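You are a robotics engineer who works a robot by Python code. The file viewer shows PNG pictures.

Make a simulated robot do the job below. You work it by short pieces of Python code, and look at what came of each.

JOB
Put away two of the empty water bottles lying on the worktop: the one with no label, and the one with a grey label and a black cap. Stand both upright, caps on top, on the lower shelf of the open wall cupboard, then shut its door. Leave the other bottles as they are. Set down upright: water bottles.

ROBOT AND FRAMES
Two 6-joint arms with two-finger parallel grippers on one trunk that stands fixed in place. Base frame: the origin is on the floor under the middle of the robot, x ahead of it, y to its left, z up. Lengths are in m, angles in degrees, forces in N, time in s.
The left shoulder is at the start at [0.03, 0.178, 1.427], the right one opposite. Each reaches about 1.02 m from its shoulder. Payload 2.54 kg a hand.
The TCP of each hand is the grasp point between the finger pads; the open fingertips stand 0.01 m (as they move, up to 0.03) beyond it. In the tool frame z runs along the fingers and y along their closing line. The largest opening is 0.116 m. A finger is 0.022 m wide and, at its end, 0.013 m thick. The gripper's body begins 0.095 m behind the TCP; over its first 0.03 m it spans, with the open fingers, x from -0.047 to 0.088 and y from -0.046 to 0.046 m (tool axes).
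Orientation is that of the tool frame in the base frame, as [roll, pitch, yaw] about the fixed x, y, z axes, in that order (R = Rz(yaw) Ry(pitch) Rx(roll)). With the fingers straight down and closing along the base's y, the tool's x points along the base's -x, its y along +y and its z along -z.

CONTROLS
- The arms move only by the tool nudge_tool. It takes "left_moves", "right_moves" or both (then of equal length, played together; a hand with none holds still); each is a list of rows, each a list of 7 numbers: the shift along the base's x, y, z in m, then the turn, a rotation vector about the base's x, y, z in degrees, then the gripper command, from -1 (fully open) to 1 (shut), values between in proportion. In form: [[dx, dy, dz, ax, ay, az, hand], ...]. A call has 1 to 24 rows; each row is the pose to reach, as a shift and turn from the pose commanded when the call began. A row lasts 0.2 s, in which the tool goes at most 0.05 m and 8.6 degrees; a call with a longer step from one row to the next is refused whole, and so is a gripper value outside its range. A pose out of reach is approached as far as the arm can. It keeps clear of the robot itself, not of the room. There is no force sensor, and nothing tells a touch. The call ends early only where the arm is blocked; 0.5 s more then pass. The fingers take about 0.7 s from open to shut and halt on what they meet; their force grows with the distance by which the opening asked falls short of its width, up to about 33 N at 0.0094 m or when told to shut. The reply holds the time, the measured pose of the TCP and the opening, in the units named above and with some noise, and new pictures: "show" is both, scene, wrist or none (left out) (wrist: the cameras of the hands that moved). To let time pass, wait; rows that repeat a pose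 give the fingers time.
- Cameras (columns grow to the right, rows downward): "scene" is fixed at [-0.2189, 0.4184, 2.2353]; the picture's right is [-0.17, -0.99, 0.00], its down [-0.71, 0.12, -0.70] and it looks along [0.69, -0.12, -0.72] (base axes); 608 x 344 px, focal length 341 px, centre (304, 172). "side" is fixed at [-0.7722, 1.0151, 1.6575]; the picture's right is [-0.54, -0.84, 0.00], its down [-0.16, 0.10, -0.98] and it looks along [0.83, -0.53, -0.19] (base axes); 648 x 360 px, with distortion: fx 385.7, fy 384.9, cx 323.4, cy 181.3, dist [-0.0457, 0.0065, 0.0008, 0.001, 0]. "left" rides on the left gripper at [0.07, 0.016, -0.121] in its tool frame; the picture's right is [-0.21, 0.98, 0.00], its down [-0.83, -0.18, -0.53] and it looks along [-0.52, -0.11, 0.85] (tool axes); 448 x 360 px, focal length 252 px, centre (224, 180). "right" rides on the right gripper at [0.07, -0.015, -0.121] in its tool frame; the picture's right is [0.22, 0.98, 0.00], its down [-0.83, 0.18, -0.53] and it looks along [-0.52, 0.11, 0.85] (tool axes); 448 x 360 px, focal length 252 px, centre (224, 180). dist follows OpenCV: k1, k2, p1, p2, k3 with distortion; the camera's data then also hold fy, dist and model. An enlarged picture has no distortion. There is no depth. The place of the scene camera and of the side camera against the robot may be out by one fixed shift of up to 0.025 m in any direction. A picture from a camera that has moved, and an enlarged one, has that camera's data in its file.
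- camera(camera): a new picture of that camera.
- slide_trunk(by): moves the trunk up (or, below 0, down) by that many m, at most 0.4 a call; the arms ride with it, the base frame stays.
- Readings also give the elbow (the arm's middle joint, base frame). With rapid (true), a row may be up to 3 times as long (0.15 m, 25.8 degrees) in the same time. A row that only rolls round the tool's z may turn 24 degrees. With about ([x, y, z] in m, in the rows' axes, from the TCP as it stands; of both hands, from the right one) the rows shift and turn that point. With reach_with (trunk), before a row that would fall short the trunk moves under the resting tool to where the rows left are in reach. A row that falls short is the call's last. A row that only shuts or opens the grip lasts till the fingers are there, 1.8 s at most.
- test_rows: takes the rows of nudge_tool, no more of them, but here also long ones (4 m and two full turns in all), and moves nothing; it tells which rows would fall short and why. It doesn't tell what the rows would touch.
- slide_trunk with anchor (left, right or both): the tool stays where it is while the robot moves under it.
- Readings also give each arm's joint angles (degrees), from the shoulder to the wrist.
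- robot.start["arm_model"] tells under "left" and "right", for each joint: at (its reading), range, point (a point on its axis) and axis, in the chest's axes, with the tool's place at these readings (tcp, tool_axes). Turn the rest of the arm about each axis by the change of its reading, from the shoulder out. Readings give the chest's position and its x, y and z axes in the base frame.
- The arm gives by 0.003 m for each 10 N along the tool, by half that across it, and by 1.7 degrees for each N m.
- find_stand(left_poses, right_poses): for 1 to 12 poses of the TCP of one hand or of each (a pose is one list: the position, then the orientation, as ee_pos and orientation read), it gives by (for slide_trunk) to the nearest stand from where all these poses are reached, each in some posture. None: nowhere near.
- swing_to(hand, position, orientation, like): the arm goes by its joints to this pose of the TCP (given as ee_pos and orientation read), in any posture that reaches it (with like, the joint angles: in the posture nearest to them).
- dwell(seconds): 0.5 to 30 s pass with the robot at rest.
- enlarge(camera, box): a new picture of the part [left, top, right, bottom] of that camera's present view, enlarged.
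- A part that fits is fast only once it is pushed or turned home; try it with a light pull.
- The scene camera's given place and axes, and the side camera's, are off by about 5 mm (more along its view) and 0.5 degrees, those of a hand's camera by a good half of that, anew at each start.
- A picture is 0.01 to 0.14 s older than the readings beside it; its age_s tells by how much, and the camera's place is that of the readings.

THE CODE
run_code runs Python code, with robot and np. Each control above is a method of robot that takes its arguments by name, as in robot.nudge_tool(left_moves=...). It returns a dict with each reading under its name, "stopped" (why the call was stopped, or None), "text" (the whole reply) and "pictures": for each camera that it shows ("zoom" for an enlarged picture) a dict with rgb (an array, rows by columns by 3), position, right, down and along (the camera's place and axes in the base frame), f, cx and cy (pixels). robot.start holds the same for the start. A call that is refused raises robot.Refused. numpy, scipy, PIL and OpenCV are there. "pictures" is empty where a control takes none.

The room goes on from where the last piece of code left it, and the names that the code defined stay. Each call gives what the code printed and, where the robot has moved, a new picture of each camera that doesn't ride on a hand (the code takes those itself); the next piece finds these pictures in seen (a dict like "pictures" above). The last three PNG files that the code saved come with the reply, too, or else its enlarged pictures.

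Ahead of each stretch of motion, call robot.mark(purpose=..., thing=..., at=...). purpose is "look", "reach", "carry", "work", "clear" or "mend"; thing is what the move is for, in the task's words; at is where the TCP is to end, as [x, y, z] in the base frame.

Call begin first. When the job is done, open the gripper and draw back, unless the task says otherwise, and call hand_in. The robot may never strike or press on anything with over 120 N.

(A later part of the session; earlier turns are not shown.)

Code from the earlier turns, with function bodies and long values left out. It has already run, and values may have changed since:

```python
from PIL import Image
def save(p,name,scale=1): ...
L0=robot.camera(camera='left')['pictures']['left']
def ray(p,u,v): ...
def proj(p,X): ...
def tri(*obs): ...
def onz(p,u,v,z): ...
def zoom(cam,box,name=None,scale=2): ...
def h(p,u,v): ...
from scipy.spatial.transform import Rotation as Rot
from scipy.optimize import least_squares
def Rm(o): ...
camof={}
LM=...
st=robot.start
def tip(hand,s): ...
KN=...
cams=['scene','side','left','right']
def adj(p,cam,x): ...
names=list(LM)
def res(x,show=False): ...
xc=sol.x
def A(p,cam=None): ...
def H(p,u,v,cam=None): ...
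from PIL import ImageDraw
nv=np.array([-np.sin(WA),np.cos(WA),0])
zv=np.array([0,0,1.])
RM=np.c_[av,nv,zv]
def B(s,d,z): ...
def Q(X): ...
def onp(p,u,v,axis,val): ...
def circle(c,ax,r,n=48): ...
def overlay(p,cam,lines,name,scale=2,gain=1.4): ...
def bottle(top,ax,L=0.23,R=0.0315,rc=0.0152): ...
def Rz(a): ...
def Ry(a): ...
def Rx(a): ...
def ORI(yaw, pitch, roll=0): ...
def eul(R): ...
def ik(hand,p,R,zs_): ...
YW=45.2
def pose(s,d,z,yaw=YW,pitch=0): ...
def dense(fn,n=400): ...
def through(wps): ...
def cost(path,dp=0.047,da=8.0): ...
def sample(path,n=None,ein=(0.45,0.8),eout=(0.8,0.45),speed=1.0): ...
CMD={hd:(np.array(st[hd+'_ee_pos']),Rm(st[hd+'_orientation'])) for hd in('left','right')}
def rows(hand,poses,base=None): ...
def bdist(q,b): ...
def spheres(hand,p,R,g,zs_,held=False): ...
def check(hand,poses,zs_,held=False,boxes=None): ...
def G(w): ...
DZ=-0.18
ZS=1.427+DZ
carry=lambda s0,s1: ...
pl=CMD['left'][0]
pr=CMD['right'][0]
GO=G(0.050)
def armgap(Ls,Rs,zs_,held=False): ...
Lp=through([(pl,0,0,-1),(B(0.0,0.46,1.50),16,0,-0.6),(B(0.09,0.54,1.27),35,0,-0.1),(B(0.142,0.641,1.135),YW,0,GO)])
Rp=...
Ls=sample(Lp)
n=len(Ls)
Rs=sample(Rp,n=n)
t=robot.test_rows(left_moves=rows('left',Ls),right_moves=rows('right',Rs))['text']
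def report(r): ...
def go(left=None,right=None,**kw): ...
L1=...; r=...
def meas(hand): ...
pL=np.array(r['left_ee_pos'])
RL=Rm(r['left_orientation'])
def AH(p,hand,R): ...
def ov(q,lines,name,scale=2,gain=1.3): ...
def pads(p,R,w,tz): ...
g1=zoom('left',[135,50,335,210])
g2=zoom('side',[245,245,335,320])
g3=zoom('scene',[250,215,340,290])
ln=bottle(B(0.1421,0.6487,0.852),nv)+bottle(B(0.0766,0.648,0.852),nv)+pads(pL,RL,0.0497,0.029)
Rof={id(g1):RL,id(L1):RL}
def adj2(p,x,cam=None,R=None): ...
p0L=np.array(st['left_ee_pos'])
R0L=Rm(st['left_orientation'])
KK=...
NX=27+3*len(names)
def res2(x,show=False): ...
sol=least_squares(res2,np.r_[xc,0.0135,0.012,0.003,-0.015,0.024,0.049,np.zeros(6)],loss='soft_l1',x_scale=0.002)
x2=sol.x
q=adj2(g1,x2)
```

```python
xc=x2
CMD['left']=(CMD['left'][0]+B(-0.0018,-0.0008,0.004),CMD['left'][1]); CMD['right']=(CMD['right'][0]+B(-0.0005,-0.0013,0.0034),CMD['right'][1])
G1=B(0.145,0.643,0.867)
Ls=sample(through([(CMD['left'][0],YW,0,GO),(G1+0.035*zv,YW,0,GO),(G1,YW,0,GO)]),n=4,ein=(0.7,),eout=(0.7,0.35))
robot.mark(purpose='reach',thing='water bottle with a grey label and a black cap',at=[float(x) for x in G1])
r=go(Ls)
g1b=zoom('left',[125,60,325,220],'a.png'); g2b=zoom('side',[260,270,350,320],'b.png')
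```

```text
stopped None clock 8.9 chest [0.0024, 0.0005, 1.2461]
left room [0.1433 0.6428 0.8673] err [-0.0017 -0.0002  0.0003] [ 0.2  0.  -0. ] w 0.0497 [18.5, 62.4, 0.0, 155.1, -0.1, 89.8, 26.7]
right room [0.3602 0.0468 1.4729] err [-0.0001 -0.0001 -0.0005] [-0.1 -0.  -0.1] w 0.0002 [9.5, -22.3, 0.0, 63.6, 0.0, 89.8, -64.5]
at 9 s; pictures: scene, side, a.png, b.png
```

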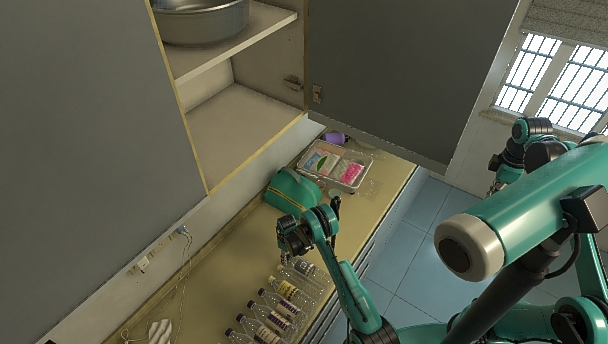

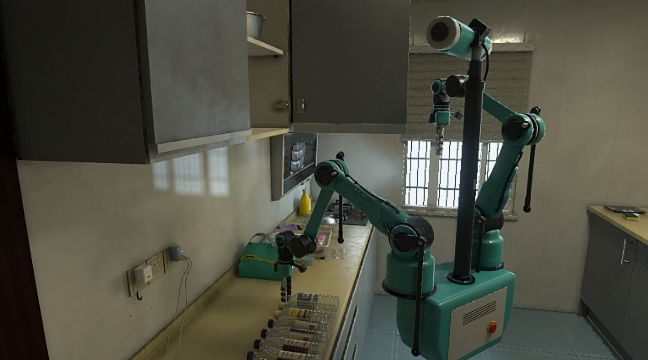

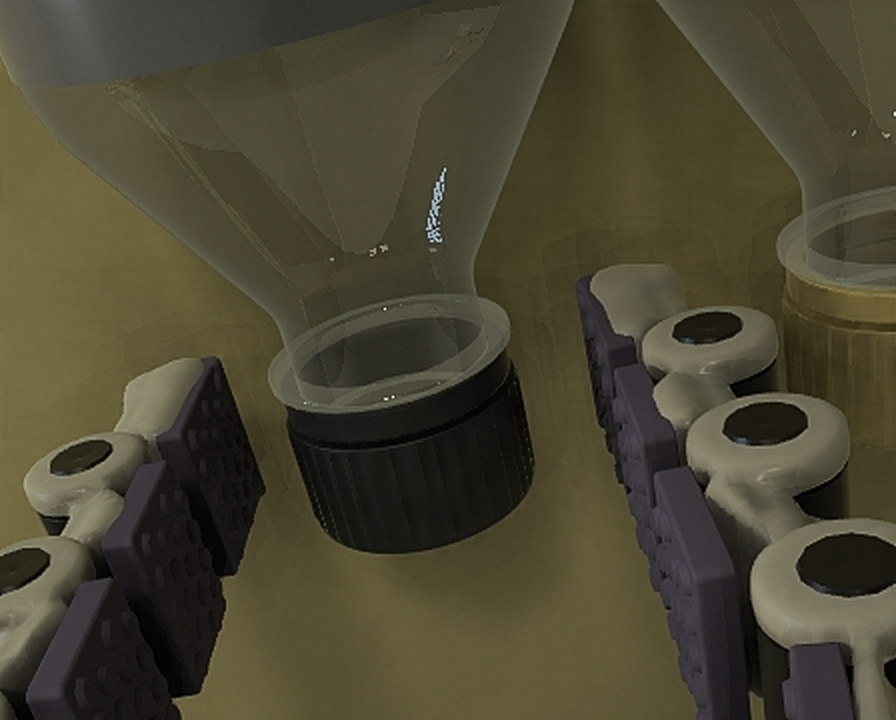

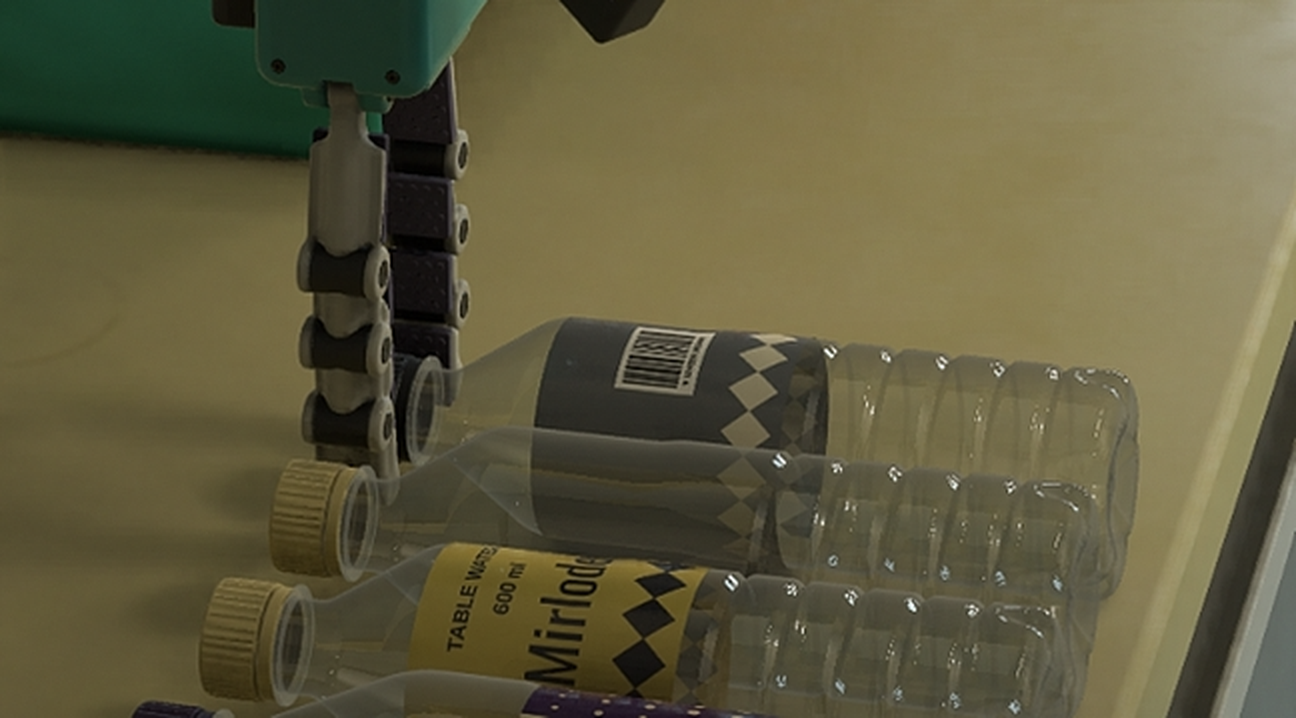

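```python
r=go([(*CMD['left'],1.0)])
g1c=zoom('left',[125,60,325,220],'a.png'); g2c=zoom('side',[260,270,350,320],'b.png')
```

```text
stopped None clock 9.9 chest [0.0023, 0.0004, 1.2461]
left room [0.1438 0.6421 0.8678] err [-0.0012 -0.0009  0.0008] [-0.1  0.1 -0. ] w 0.0296 [18.5, 62.4, 0.0, 155.0, -0.1, 89.9, 26.8]
right room [0.3602 0.0468 1.4727] err [-0.0001 -0.0001 -0.0007] [ 0. -0. -0.] w 0.0002 [9.5, -22.3, 0.0, 63.6, -0.1, 89.8, -64.4]
at 10 s; pictures: scene, side, a.png, b.png
```

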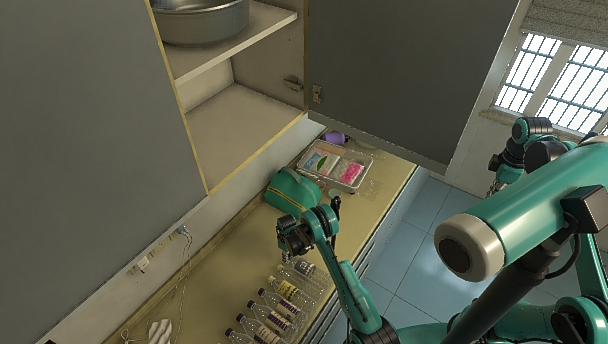

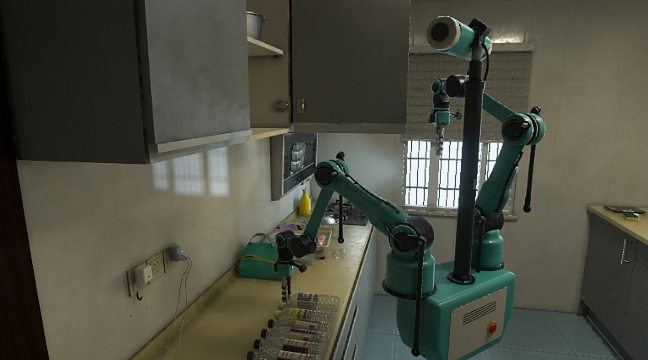

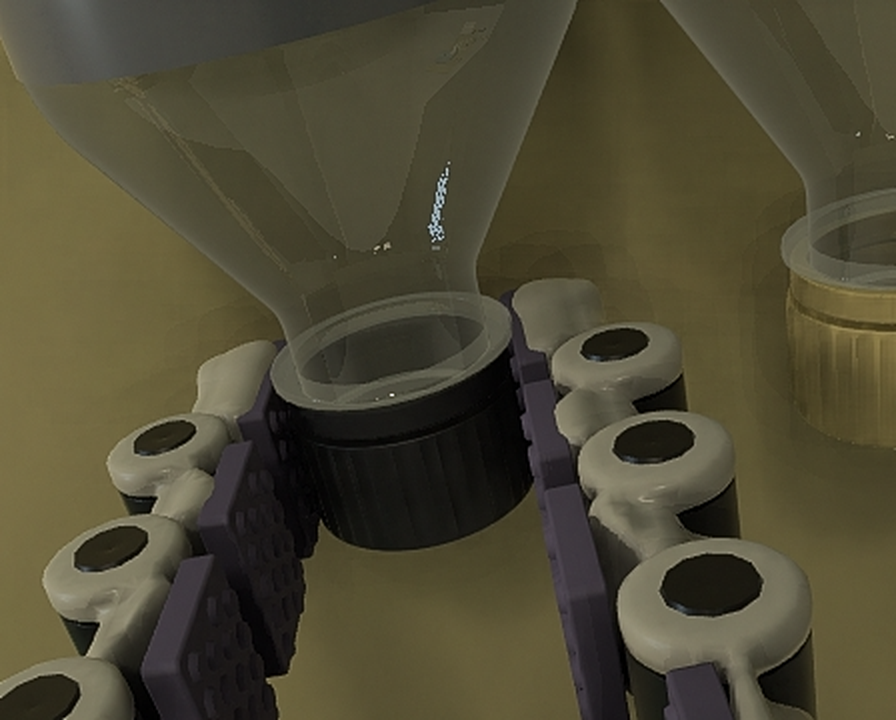

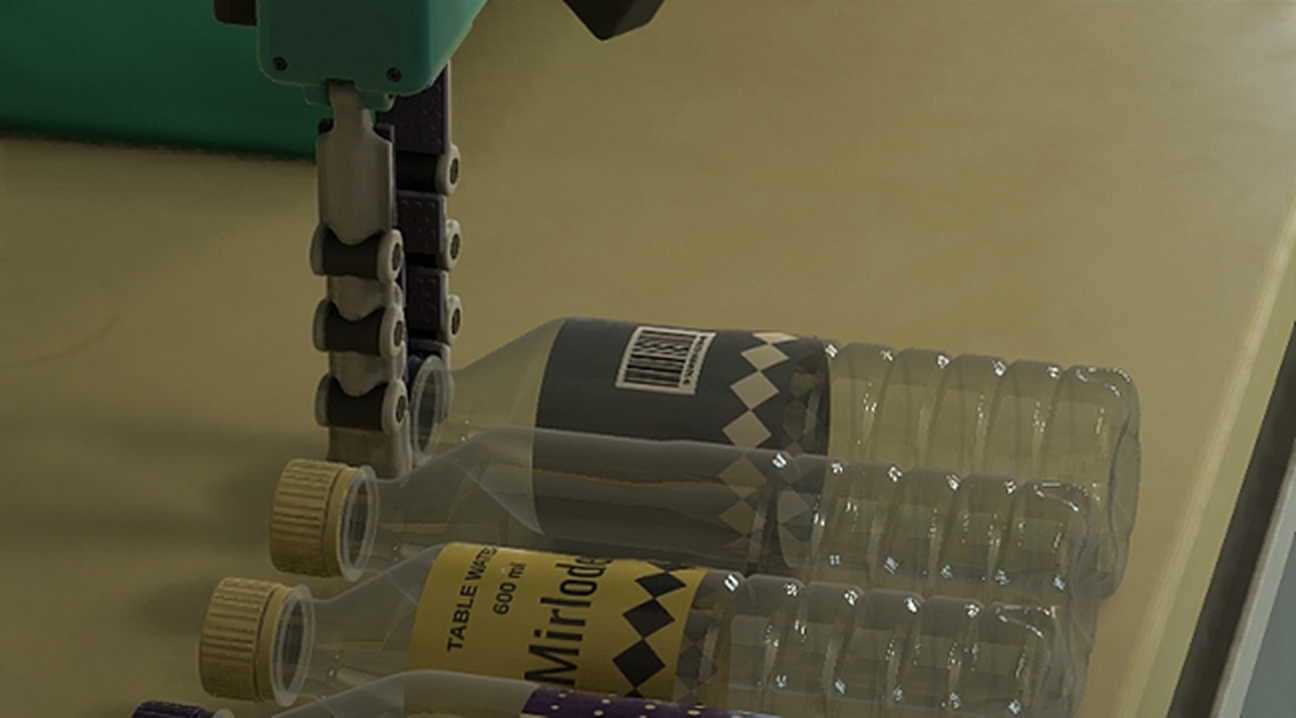

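```python
PL1=B(0.15,0.74,1.775)
robot.mark(purpose='carry',thing='water bottle with a grey label and a black cap',at=[float(x) for x in PL1])
Ls=sample(through([(CMD['left'][0],YW,0,1),(B(0.149,0.643,0.90),YW,0,1),(B(0.151,0.640,0.98),YW,3,1)]),n=4,ein=(0.4,0.8),eout=(0.8,))
r=go(Ls)
g1d=zoom('left',[125,60,325,220],'a.png'); g2d=zoom('side',[250,250,360,320],'b.png')
```

```text
stopped None clock 11.3 chest [0.0023, 0.0004, 1.2461]
left room [0.1521 0.6397 0.9791] err [ 0.0011 -0.0003 -0.0009] [-0.  -0.   0.1] w 0.0296 [17.0, 45.9, 0.0, 145.1, -1.4, 87.2, 28.3]
right room [0.3605 0.0471 1.4726] err [ 0.0002  0.0002 -0.0008] [ 0. -0. -0.] w 0.0002 [9.5, -22.2, 0.0, 63.7, -0.1, 89.8, -64.4]
at 11 s; pictures: scene, side, a.png, b.png
```

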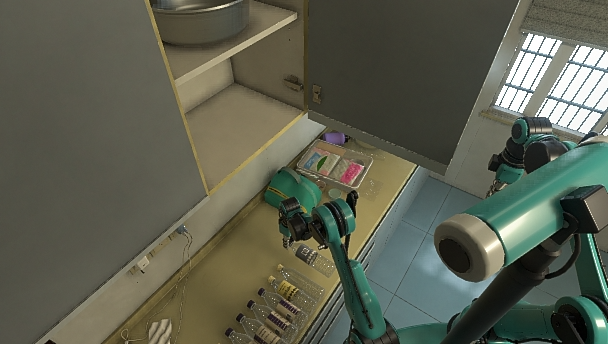

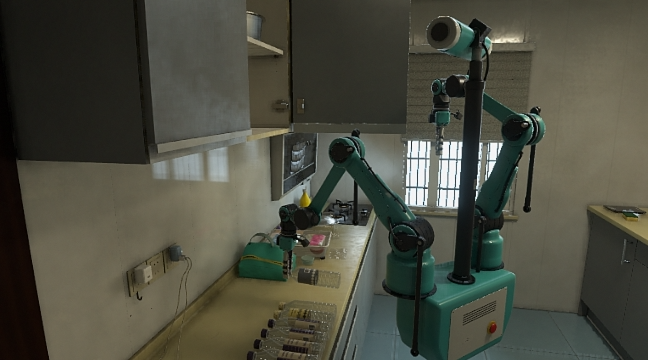

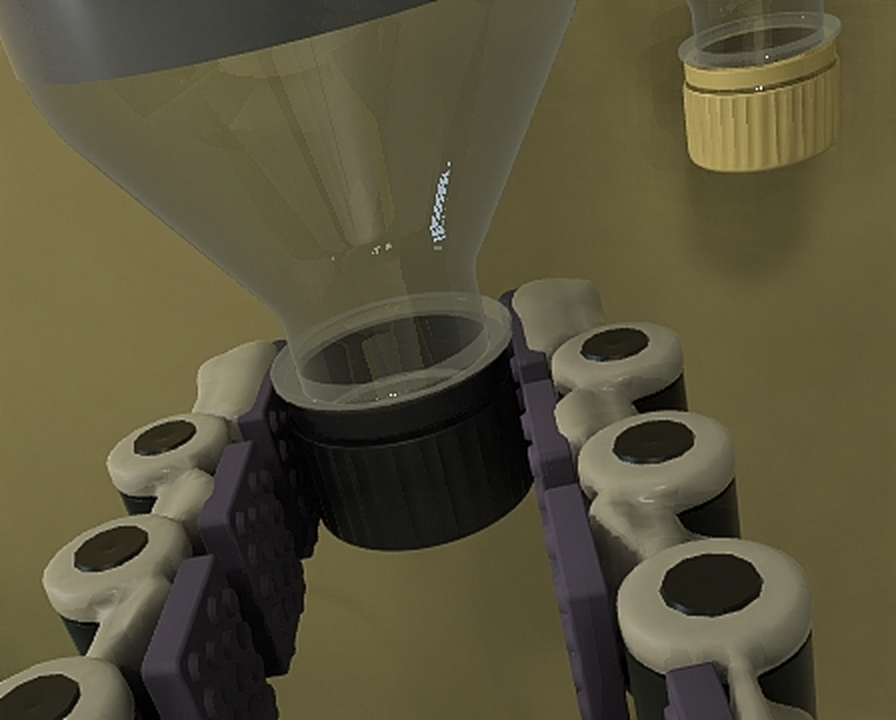

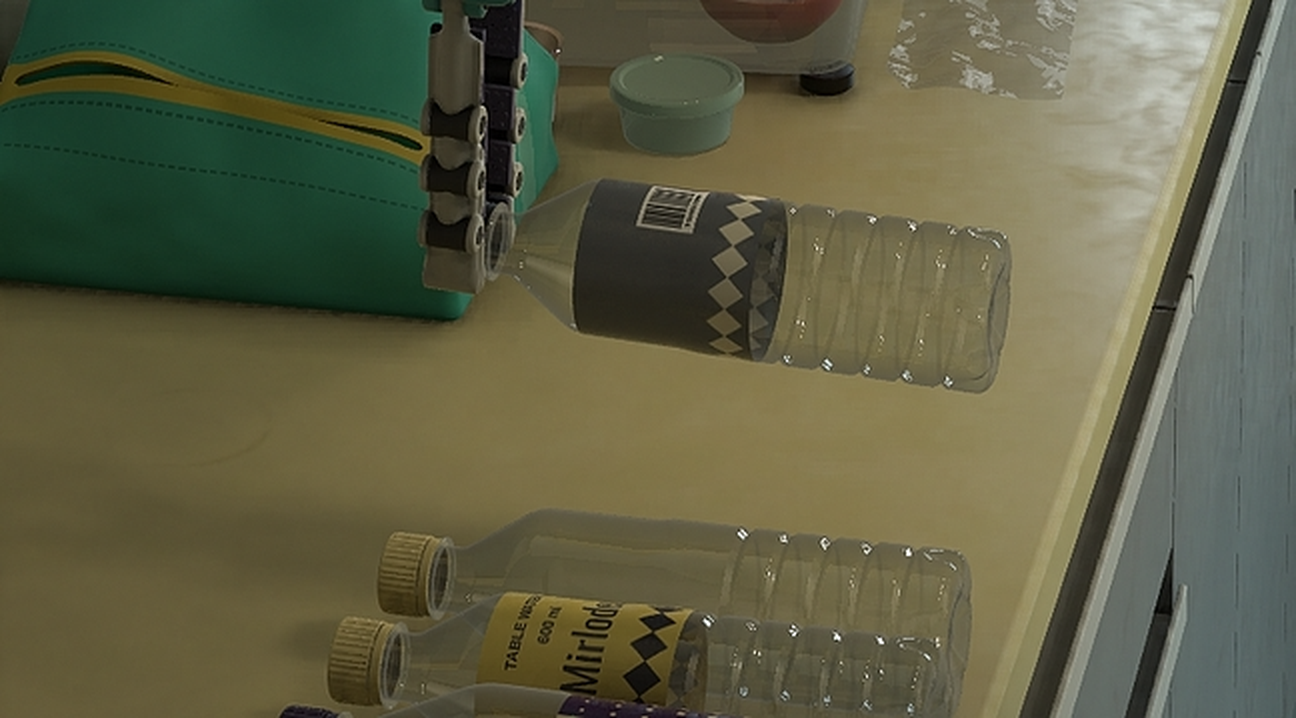

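```python
def carry_path(p0,s1,pit0=3):
    s0=Q(p0)[0]
    return through([(p0,YW,pit0,1),(B(s0+(s1-s0)*0.2,0.622,1.17),YW,21,1),(B((s0+s1)/2,0.585,1.45),YW,53,1),(B(s1,0.570,1.70),YW,82,1),(B(s1,0.60,1.795),YW,90,1),(B(s1,0.66,1.80),YW,90,1),(B(s1,0.738,1.792),YW,90,1)])
Ls=sample(carry_path(CMD['left'][0],0.15),ein=(0.7,),eout=(0.75,0.4))
check('left',Ls,ZS,True)
Rh=[(*CMD['right'],1)]*len(Ls); print(armgap(Ls,Rh,ZS,True))
t=robot.test_rows(left_moves=rows('left',Ls))['text']; print(t)
if t.startswith('every row') and len(Ls)<=24:
    r=go(Ls)
    pL=np.array(r['left_ee_pos']); RL=Rm(r['left_orientation'])
    h1=zoom('side',[225,20,335,150]); h2=zoom('scene',[190,20,330,190]); h3=robot.camera(camera='left')['pictures']['left']
    ln=bottle(pL+RL@[-0.0087,0,0.0168],-RL[:,0],L=0.231)
    ov(adj2(h1,xc,'side'),ln,'a.png',gain=1.6); ov(adj2(h2,xc,'scene'),ln,'b.png',gain=1.6); save(h3,'c.png',2)
```

```text
left 22 rows {'door': (0.079, 'w6', 8), 'bottom': (0.017, 'bottle', 21), 'ushelf': (0.037, 'knuckle', 19)}
 jmin [-10. -15.  52. -90.  36.  29.] jmax [ 16.  41. 142.  -3.  85.  90.] max step [6. 8. 6. 7. 6. 5.] j4-j2 41.0 110.0
(np.float64(0.191), 'elbow', 'elbow', 9)
every row is in reach
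stopped None clock 16.3 chest [0.0016, 0.0, 1.2461]
left room [0.1502 0.7356 1.7912] err [ 0.0002 -0.0024 -0.0008] [0.1 0.1 0.2] w 0.0296 [8.6, 10.5, 0.0, 52.9, -90.2, 36.7, 90.2]
right room [0.3594 0.0472 1.4736] err [-0.0008  0.0002  0.0002] [ 0.  -0.1 -0.1] w 0.0002 [9.5, -22.2, 0.0, 63.7, -0.1, 89.8, -64.4]
at 16 s; pictures: scene, side, a.png, b.png, c.png
```

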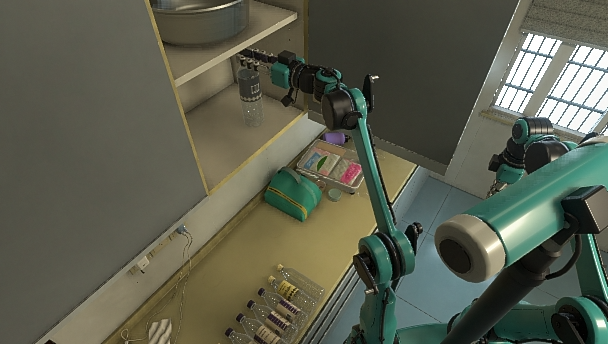

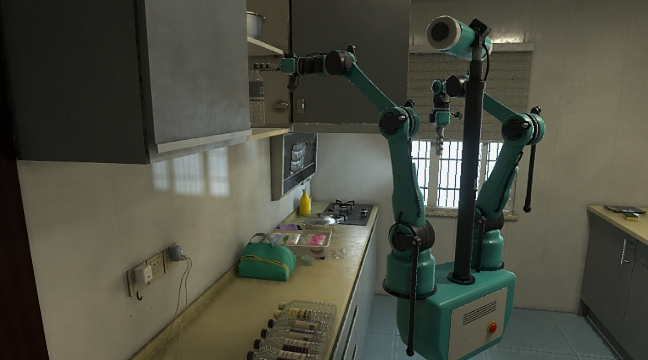

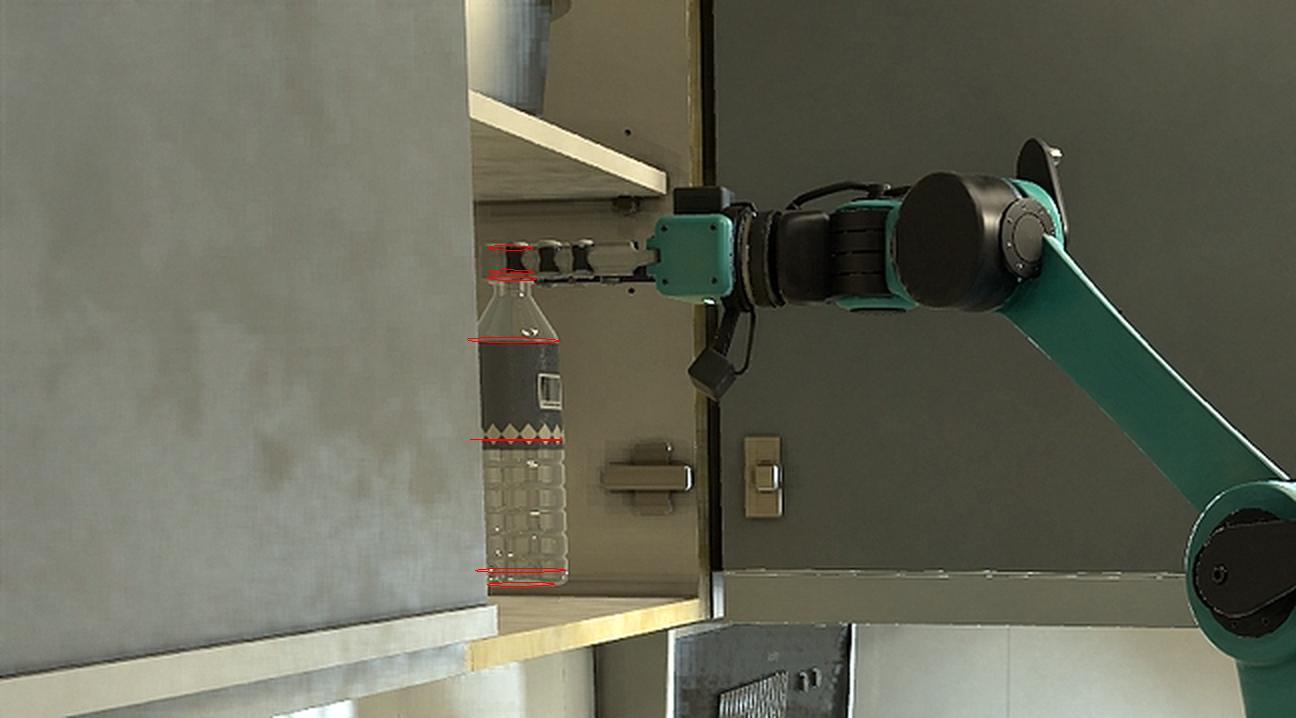

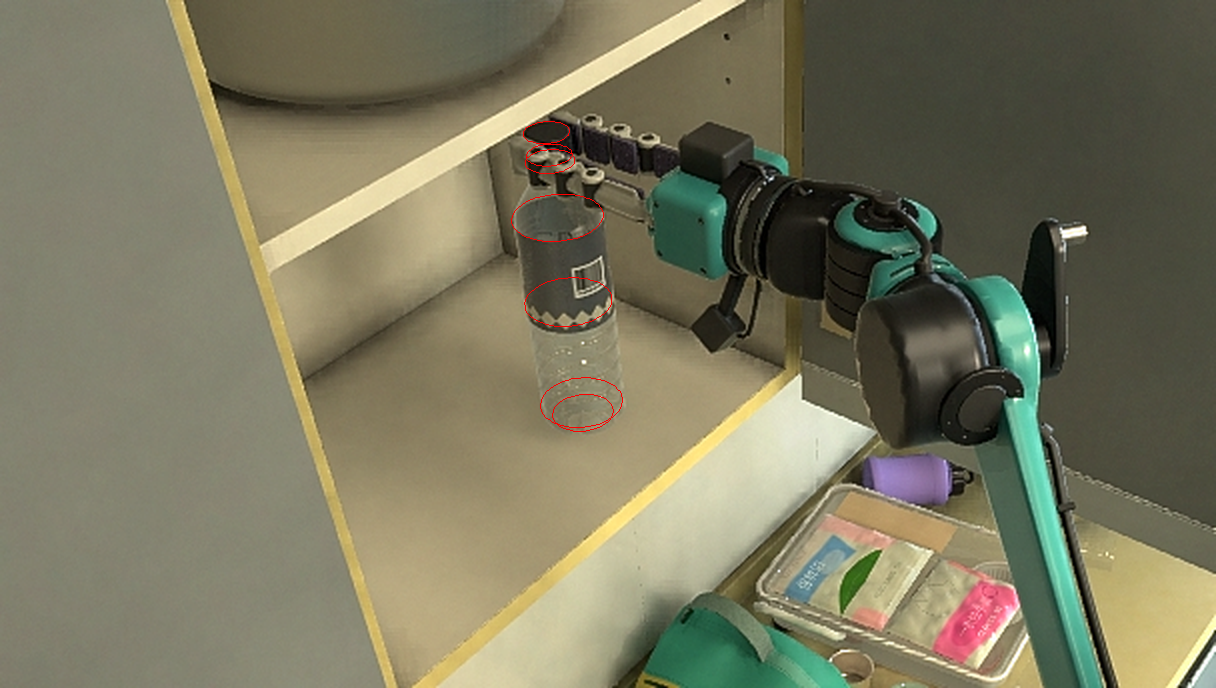

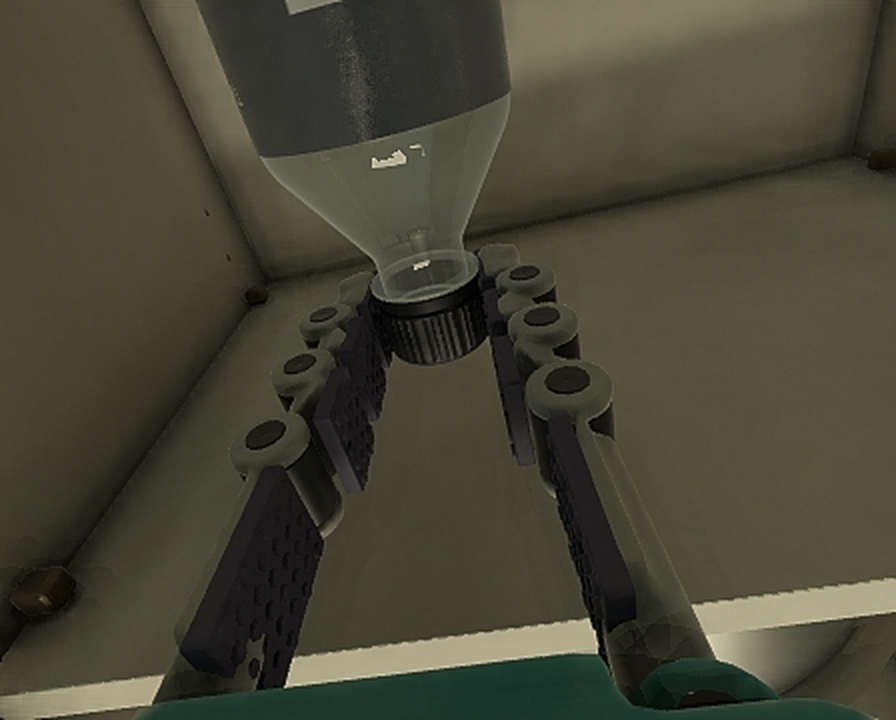

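```python
R90=ORI(YW,90)
r=go([(B(0.15,0.738,1.783),R90,1),(B(0.15,0.738,1.777),R90,1),(B(0.15,0.738,1.7735),R90,1)])
pL=np.array(r['left_ee_pos']); RL=Rm(r['left_orientation'])
h1=zoom('side',[225,95,309,142]); h2=zoom('scene',[215,95,295,140])
ln=[circle(B(0.15,Q(pL)[1]+0.0168,1.552),zv,0.04)]
ov(adj2(h1,xc,'side'),ln,'a.png',gain=1.8); ov(adj2(h2,xc,'scene'),ln,'b.png',gain=1.6)
```

```text
stopped None clock 17.2 chest [0.0016, 0.0, 1.2461]
left room [0.1511 0.736  1.7744] err [ 0.0011 -0.002   0.0009] [0.2 0.1 0.1] w 0.0296 [8.6, 8.4, 0.0, 57.1, -90.3, 36.7, 90.2]
right room [0.3598 0.0474 1.4735] err [-0.0005  0.0005  0.0001] [ 0.  -0.1 -0.1] w 0.0002 [9.4, -22.1, 0.0, 63.7, -0.1, 89.9, -64.4]
at 17 s; pictures: scene, side, a.png, b.png
```

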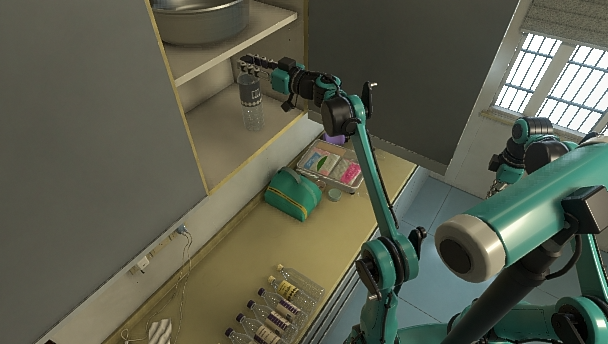

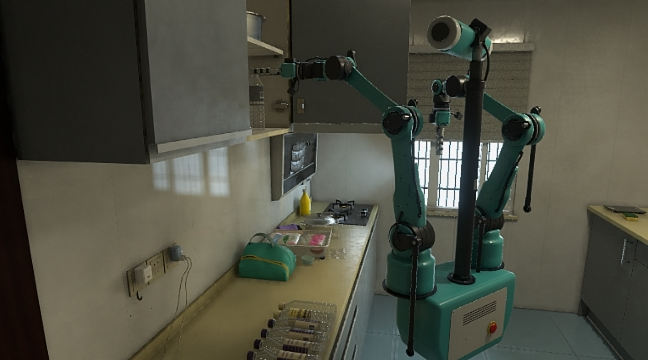

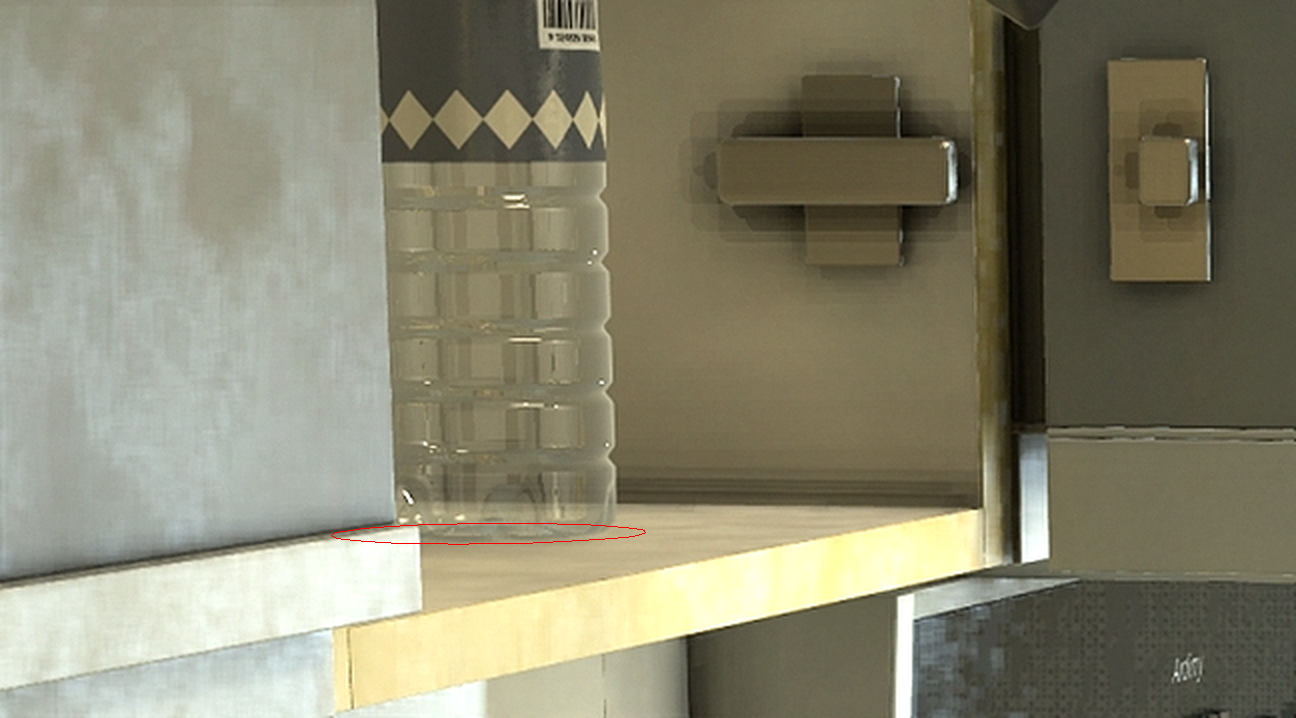

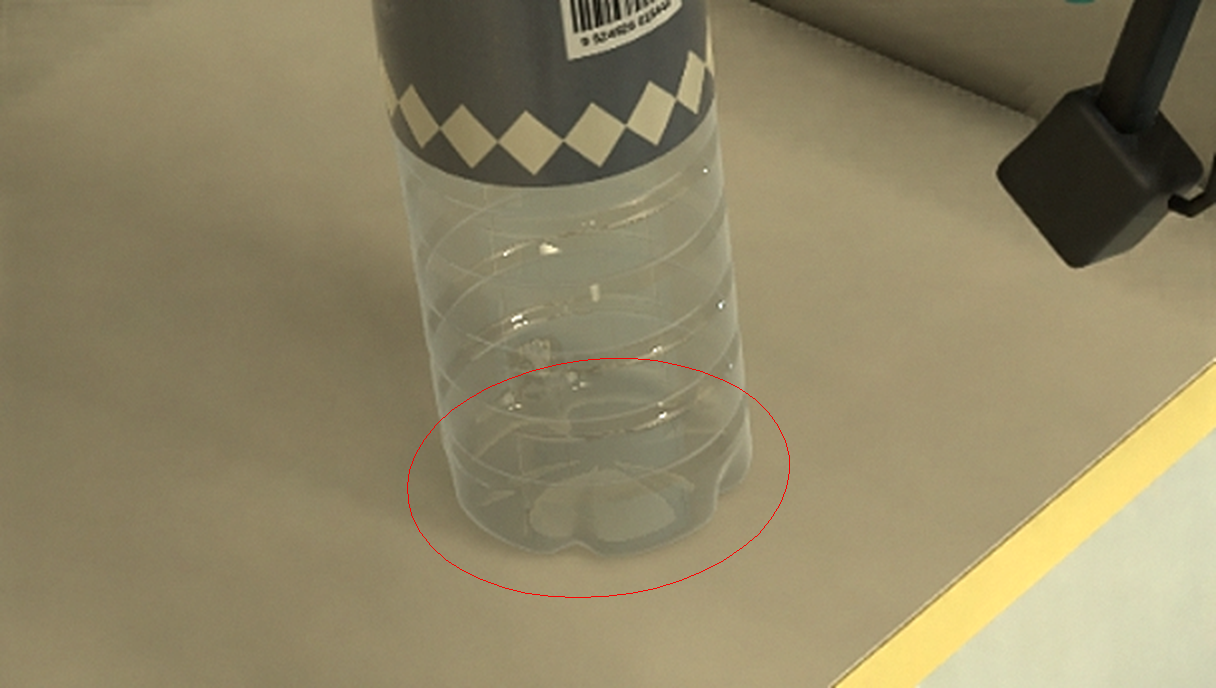

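```python
robot.mark(purpose='clear',thing='water bottle with a grey label and a black cap',at=[float(x) for x in B(0.15,0.62,1.775)])
r=go([(*CMD['left'],GO)])
h1=zoom('side',[225,55,335,142],'a.png'); h3=robot.camera(camera='left')['pictures']['left']; save(h3,'b.png',2)
zs2=zoom('scene',[250,240,352,298]); ov(adj2(zs2,xc,'scene'),bottle(B(0.080,0.650,0.851),nv,L=0.231),'c.png')
```

```text
stopped None clock 18.2 chest [0.0023, 0.0001, 1.2463]
left room [0.1506 0.7367 1.7725] err [ 0.0006 -0.0013 -0.001 ] [0.1 0.2 0.2] w 0.0495 [8.7, 8.3, 0.0, 57.2, -90.2, 36.7, 90.1]
right room [0.3597 0.0473 1.4735] err [-0.0006  0.0004  0.0001] [ 0.  -0.1 -0.1] w 0.0002 [9.4, -22.2, 0.0, 63.7, -0.1, 89.8, -64.4]
at 18 s; pictures: scene, side, a.png, b.png, c.png
```

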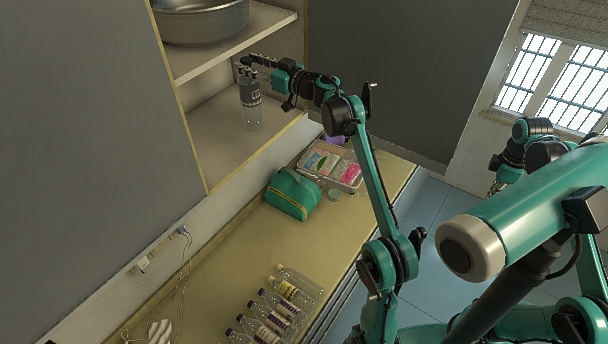

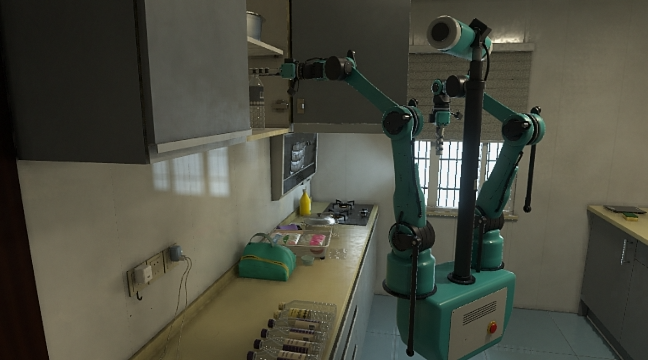

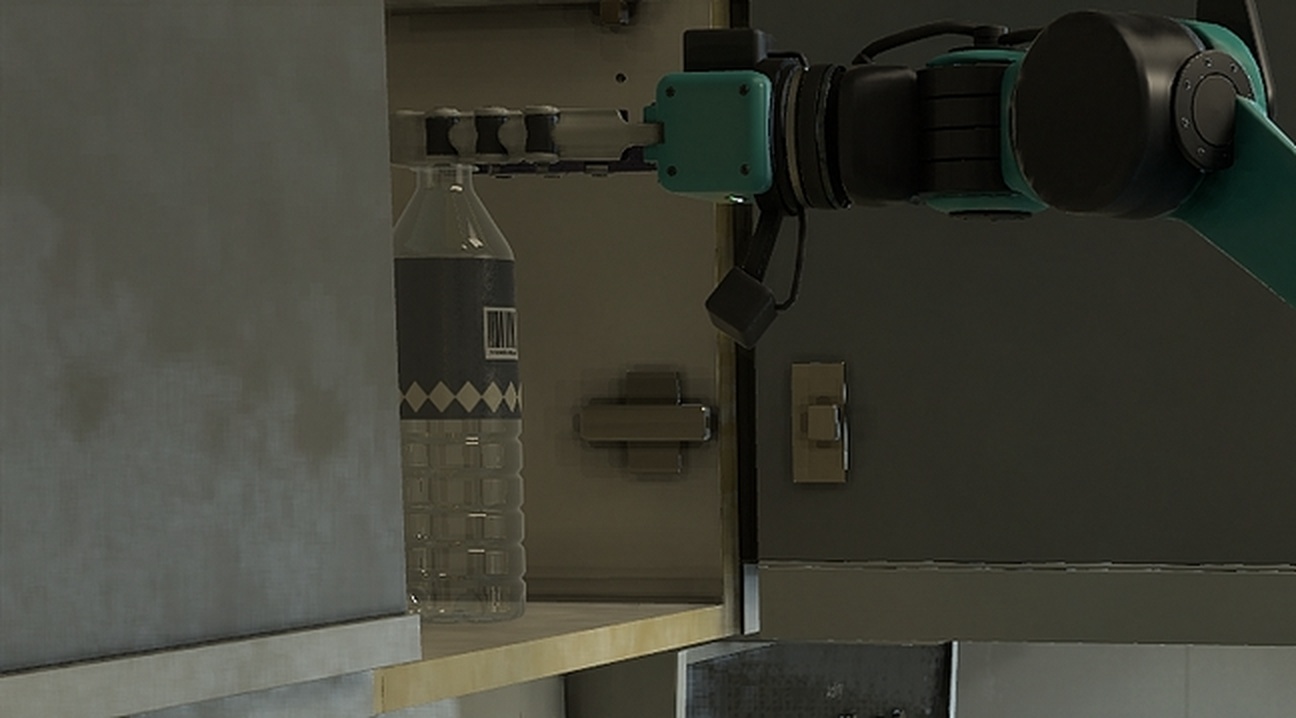

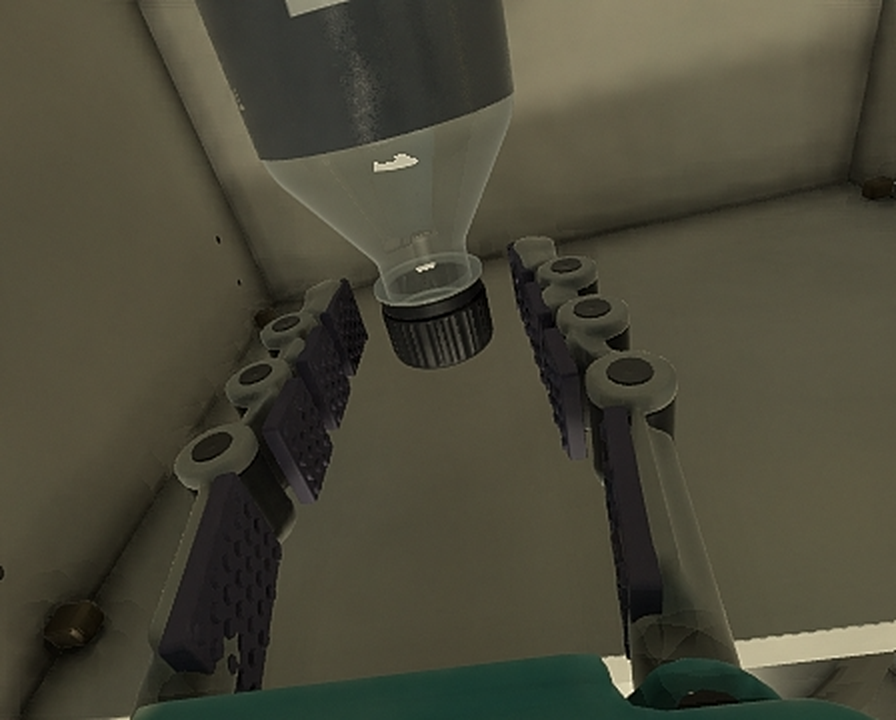

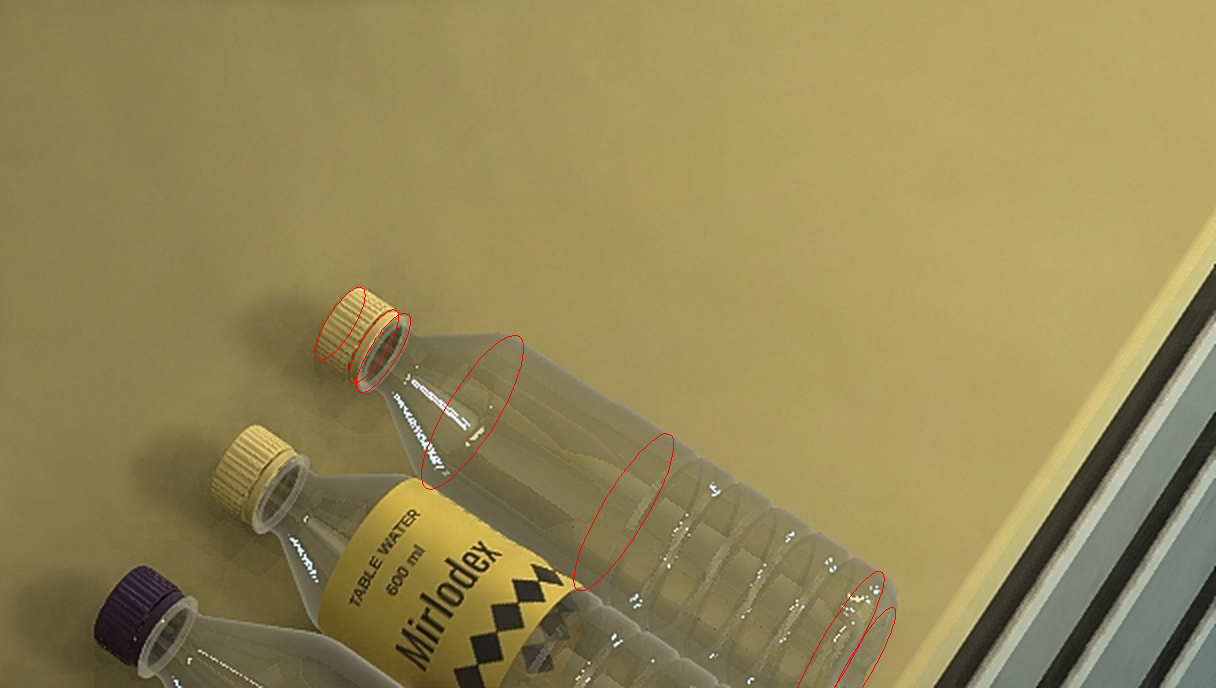

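```python
L1s=[(B(0.15,d,1.7745),R90,GO) for d in(0.72,0.685,0.648,0.62)]
G2=B(0.0795,0.642,0.867)
Ls=sample(through([(B(0.15,0.62,1.7745),YW,90,GO),(B(0.135,0.58,1.66),YW,75,GO),(B(0.11,0.585,1.42),YW,47,GO),(B(0.088,0.622,1.15),YW,16,GO),(G2+0.09*zv,YW,0,GO)]),ein=(0.7,),eout=(0.75,0.4))
check('left',L1s+Ls,ZS); print(armgap(Ls,[(*CMD['right'],1)]*len(Ls),ZS))
r=go(L1s)
if not r['stopped']:
    t=robot.test_rows(left_moves=rows('left',Ls))['text']; print(t)
    if t.startswith('every row'):
        robot.mark(purpose='reach',thing='water bottle with no label',at=[float(x) for x in G2])
        r=go(Ls)
        pL=np.array(r['left_ee_pos']); RL=Rm(r['left_orientation'])
        g1=zoom('left',[135,50,335,210])
        ov(adj2(g1,xc,'left',RL),bottle(B(0.080,0.650,0.851),nv,L=0.231)+pads(pL,RL,0.0497,0.029),'a.png')
```

```text
left 23 rows {'door': (0.08, 'w6', 0), 'bottom': (0.059, 'tip', 8), 'ushelf': (0.062, 'knuckle', 1), 'bottles': (0.041, 'tip', 22)}
 jmin [ -6. -17.  57. -90.  38.  20.] jmax [ 25.  48. 150.   0.  90.  90.] max step [4. 8. 7. 7. 4. 5.] j4-j2 51.0 113.0
(np.float64(0.179), 'elbow', 'elbow', 8)
stopped None clock 20.1 chest [0.0019, -0.0001, 1.2463]
left room [0.1485 0.6194 1.7738] err [-0.0015 -0.0006 -0.0007] [0.1 0.1 0.2] w 0.0495 [-3.0, -6.1, 0.0, 57.4, -90.2, 48.3, 90.0]
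right room [0.3598 0.0471 1.4735] err [-0.0005  0.0002  0.0001] [ 0.1 -0.1 -0.1] w 0.0002 [9.4, -22.1, 0.0, 63.8, -0.1, 89.9, -64.4]
every row is in reach
stopped None clock 25.2 chest [0.0018, 0.0014, 1.2468]
left room [0.0792 0.6421 0.9566] err [-0.0003  0.0001 -0.0004] [ 0.1 -0.  -0.1] w 0.0495 [24.9, 47.4, 0.0, 149.9, 0.0, 89.8, 20.2]
right room [0.3611 0.0482 1.4742] err [0.0009 0.0012 0.0008] [ 0.  -0.1 -0.1] w 0.0002 [9.5, -22.2, 0.0, 63.7, -0.1, 89.8, -64.4]
at 25 s; pictures: scene, side, a.png
```

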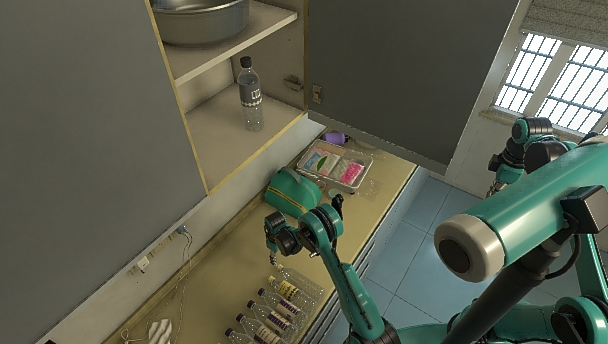

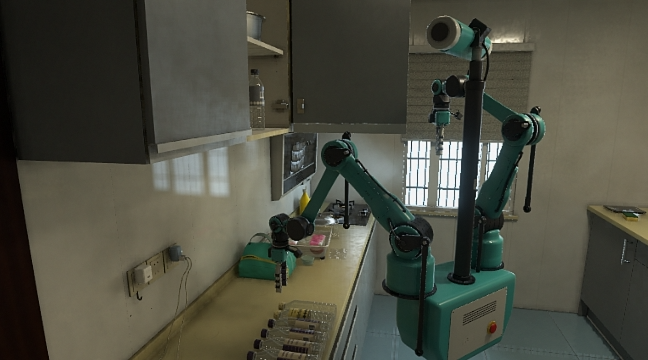

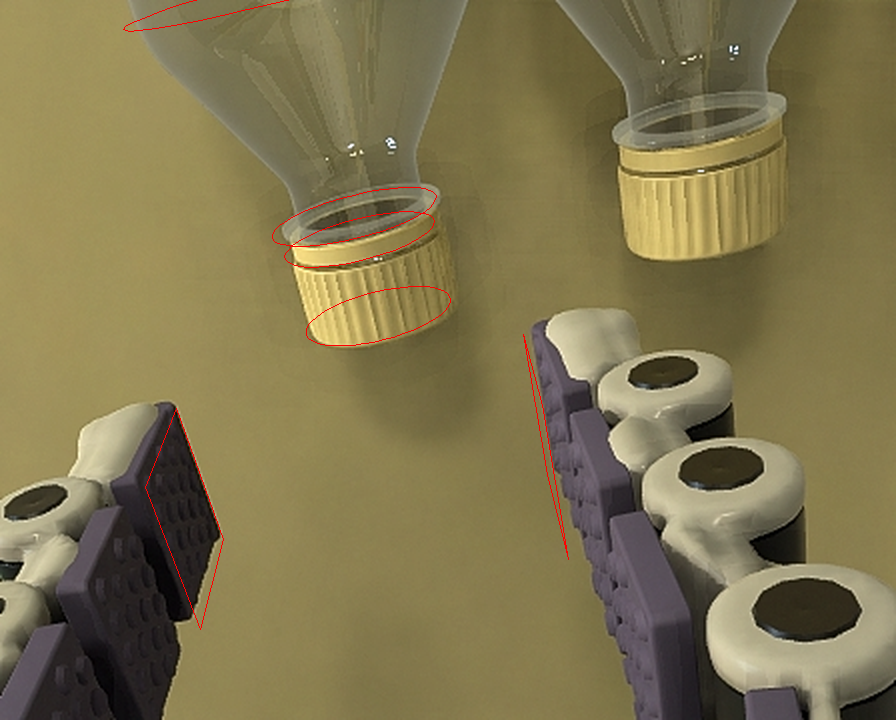

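```python
G2=B(0.0787,0.642,0.867)
Ls=sample(through([(CMD['left'][0],YW,0,GO),(G2+0.035*zv,YW,0,GO),(G2,YW,0,GO)]),n=4,ein=(0.7,),eout=(0.7,0.35))
r=go(Ls)
g1b=zoom('left',[125,60,325,220],'a.png')
if not r['stopped'] and np.linalg.norm(np.array(r['left_ee_pos'])-G2)<0.004:
    r=go([(*CMD['left'],1.0)])
    pG2=np.array(r['left_ee_pos'])
    g1c=zoom('left',[125,60,325,220],'b.png'); g2c=zoom('side',[250,280,340,330],'c.png')
```

```text
stopped None clock 26.5 chest [0.0021, 0.0015, 1.2468]
left room [0.0776 0.6428 0.8659] err [-0.0011  0.0008 -0.0011] [ 0.1 -0.  -0.1] w 0.0495 [25.1, 60.9, 0.0, 159.3, 0.0, 89.7, 20.0]
right room [0.3611 0.0482 1.4743] err [0.0008 0.0013 0.0009] [-0.1 -0.1  0. ] w 0.0002 [9.5, -22.3, 0.0, 63.6, 0.0, 89.8, -64.4]
stopped None clock 27.5 chest [0.0019, 0.0015, 1.2469]
left room [0.0783 0.6428 0.8662] err [-0.0004  0.0008 -0.0008] [-0.1  0.  -0.1] w 0.0294 [25.0, 61.0, 0.0, 159.0, 0.0, 90.0, 20.1]
right room [0.3611 0.0482 1.4742] err [0.0009 0.0012 0.0008] [-0.1 -0.2  0. ] w 0.0002 [9.5, -22.2, 0.0, 63.7, -0.1, 89.8, -64.4]
at 28 s; pictures: scene, side, a.png, b.png, c.png
```

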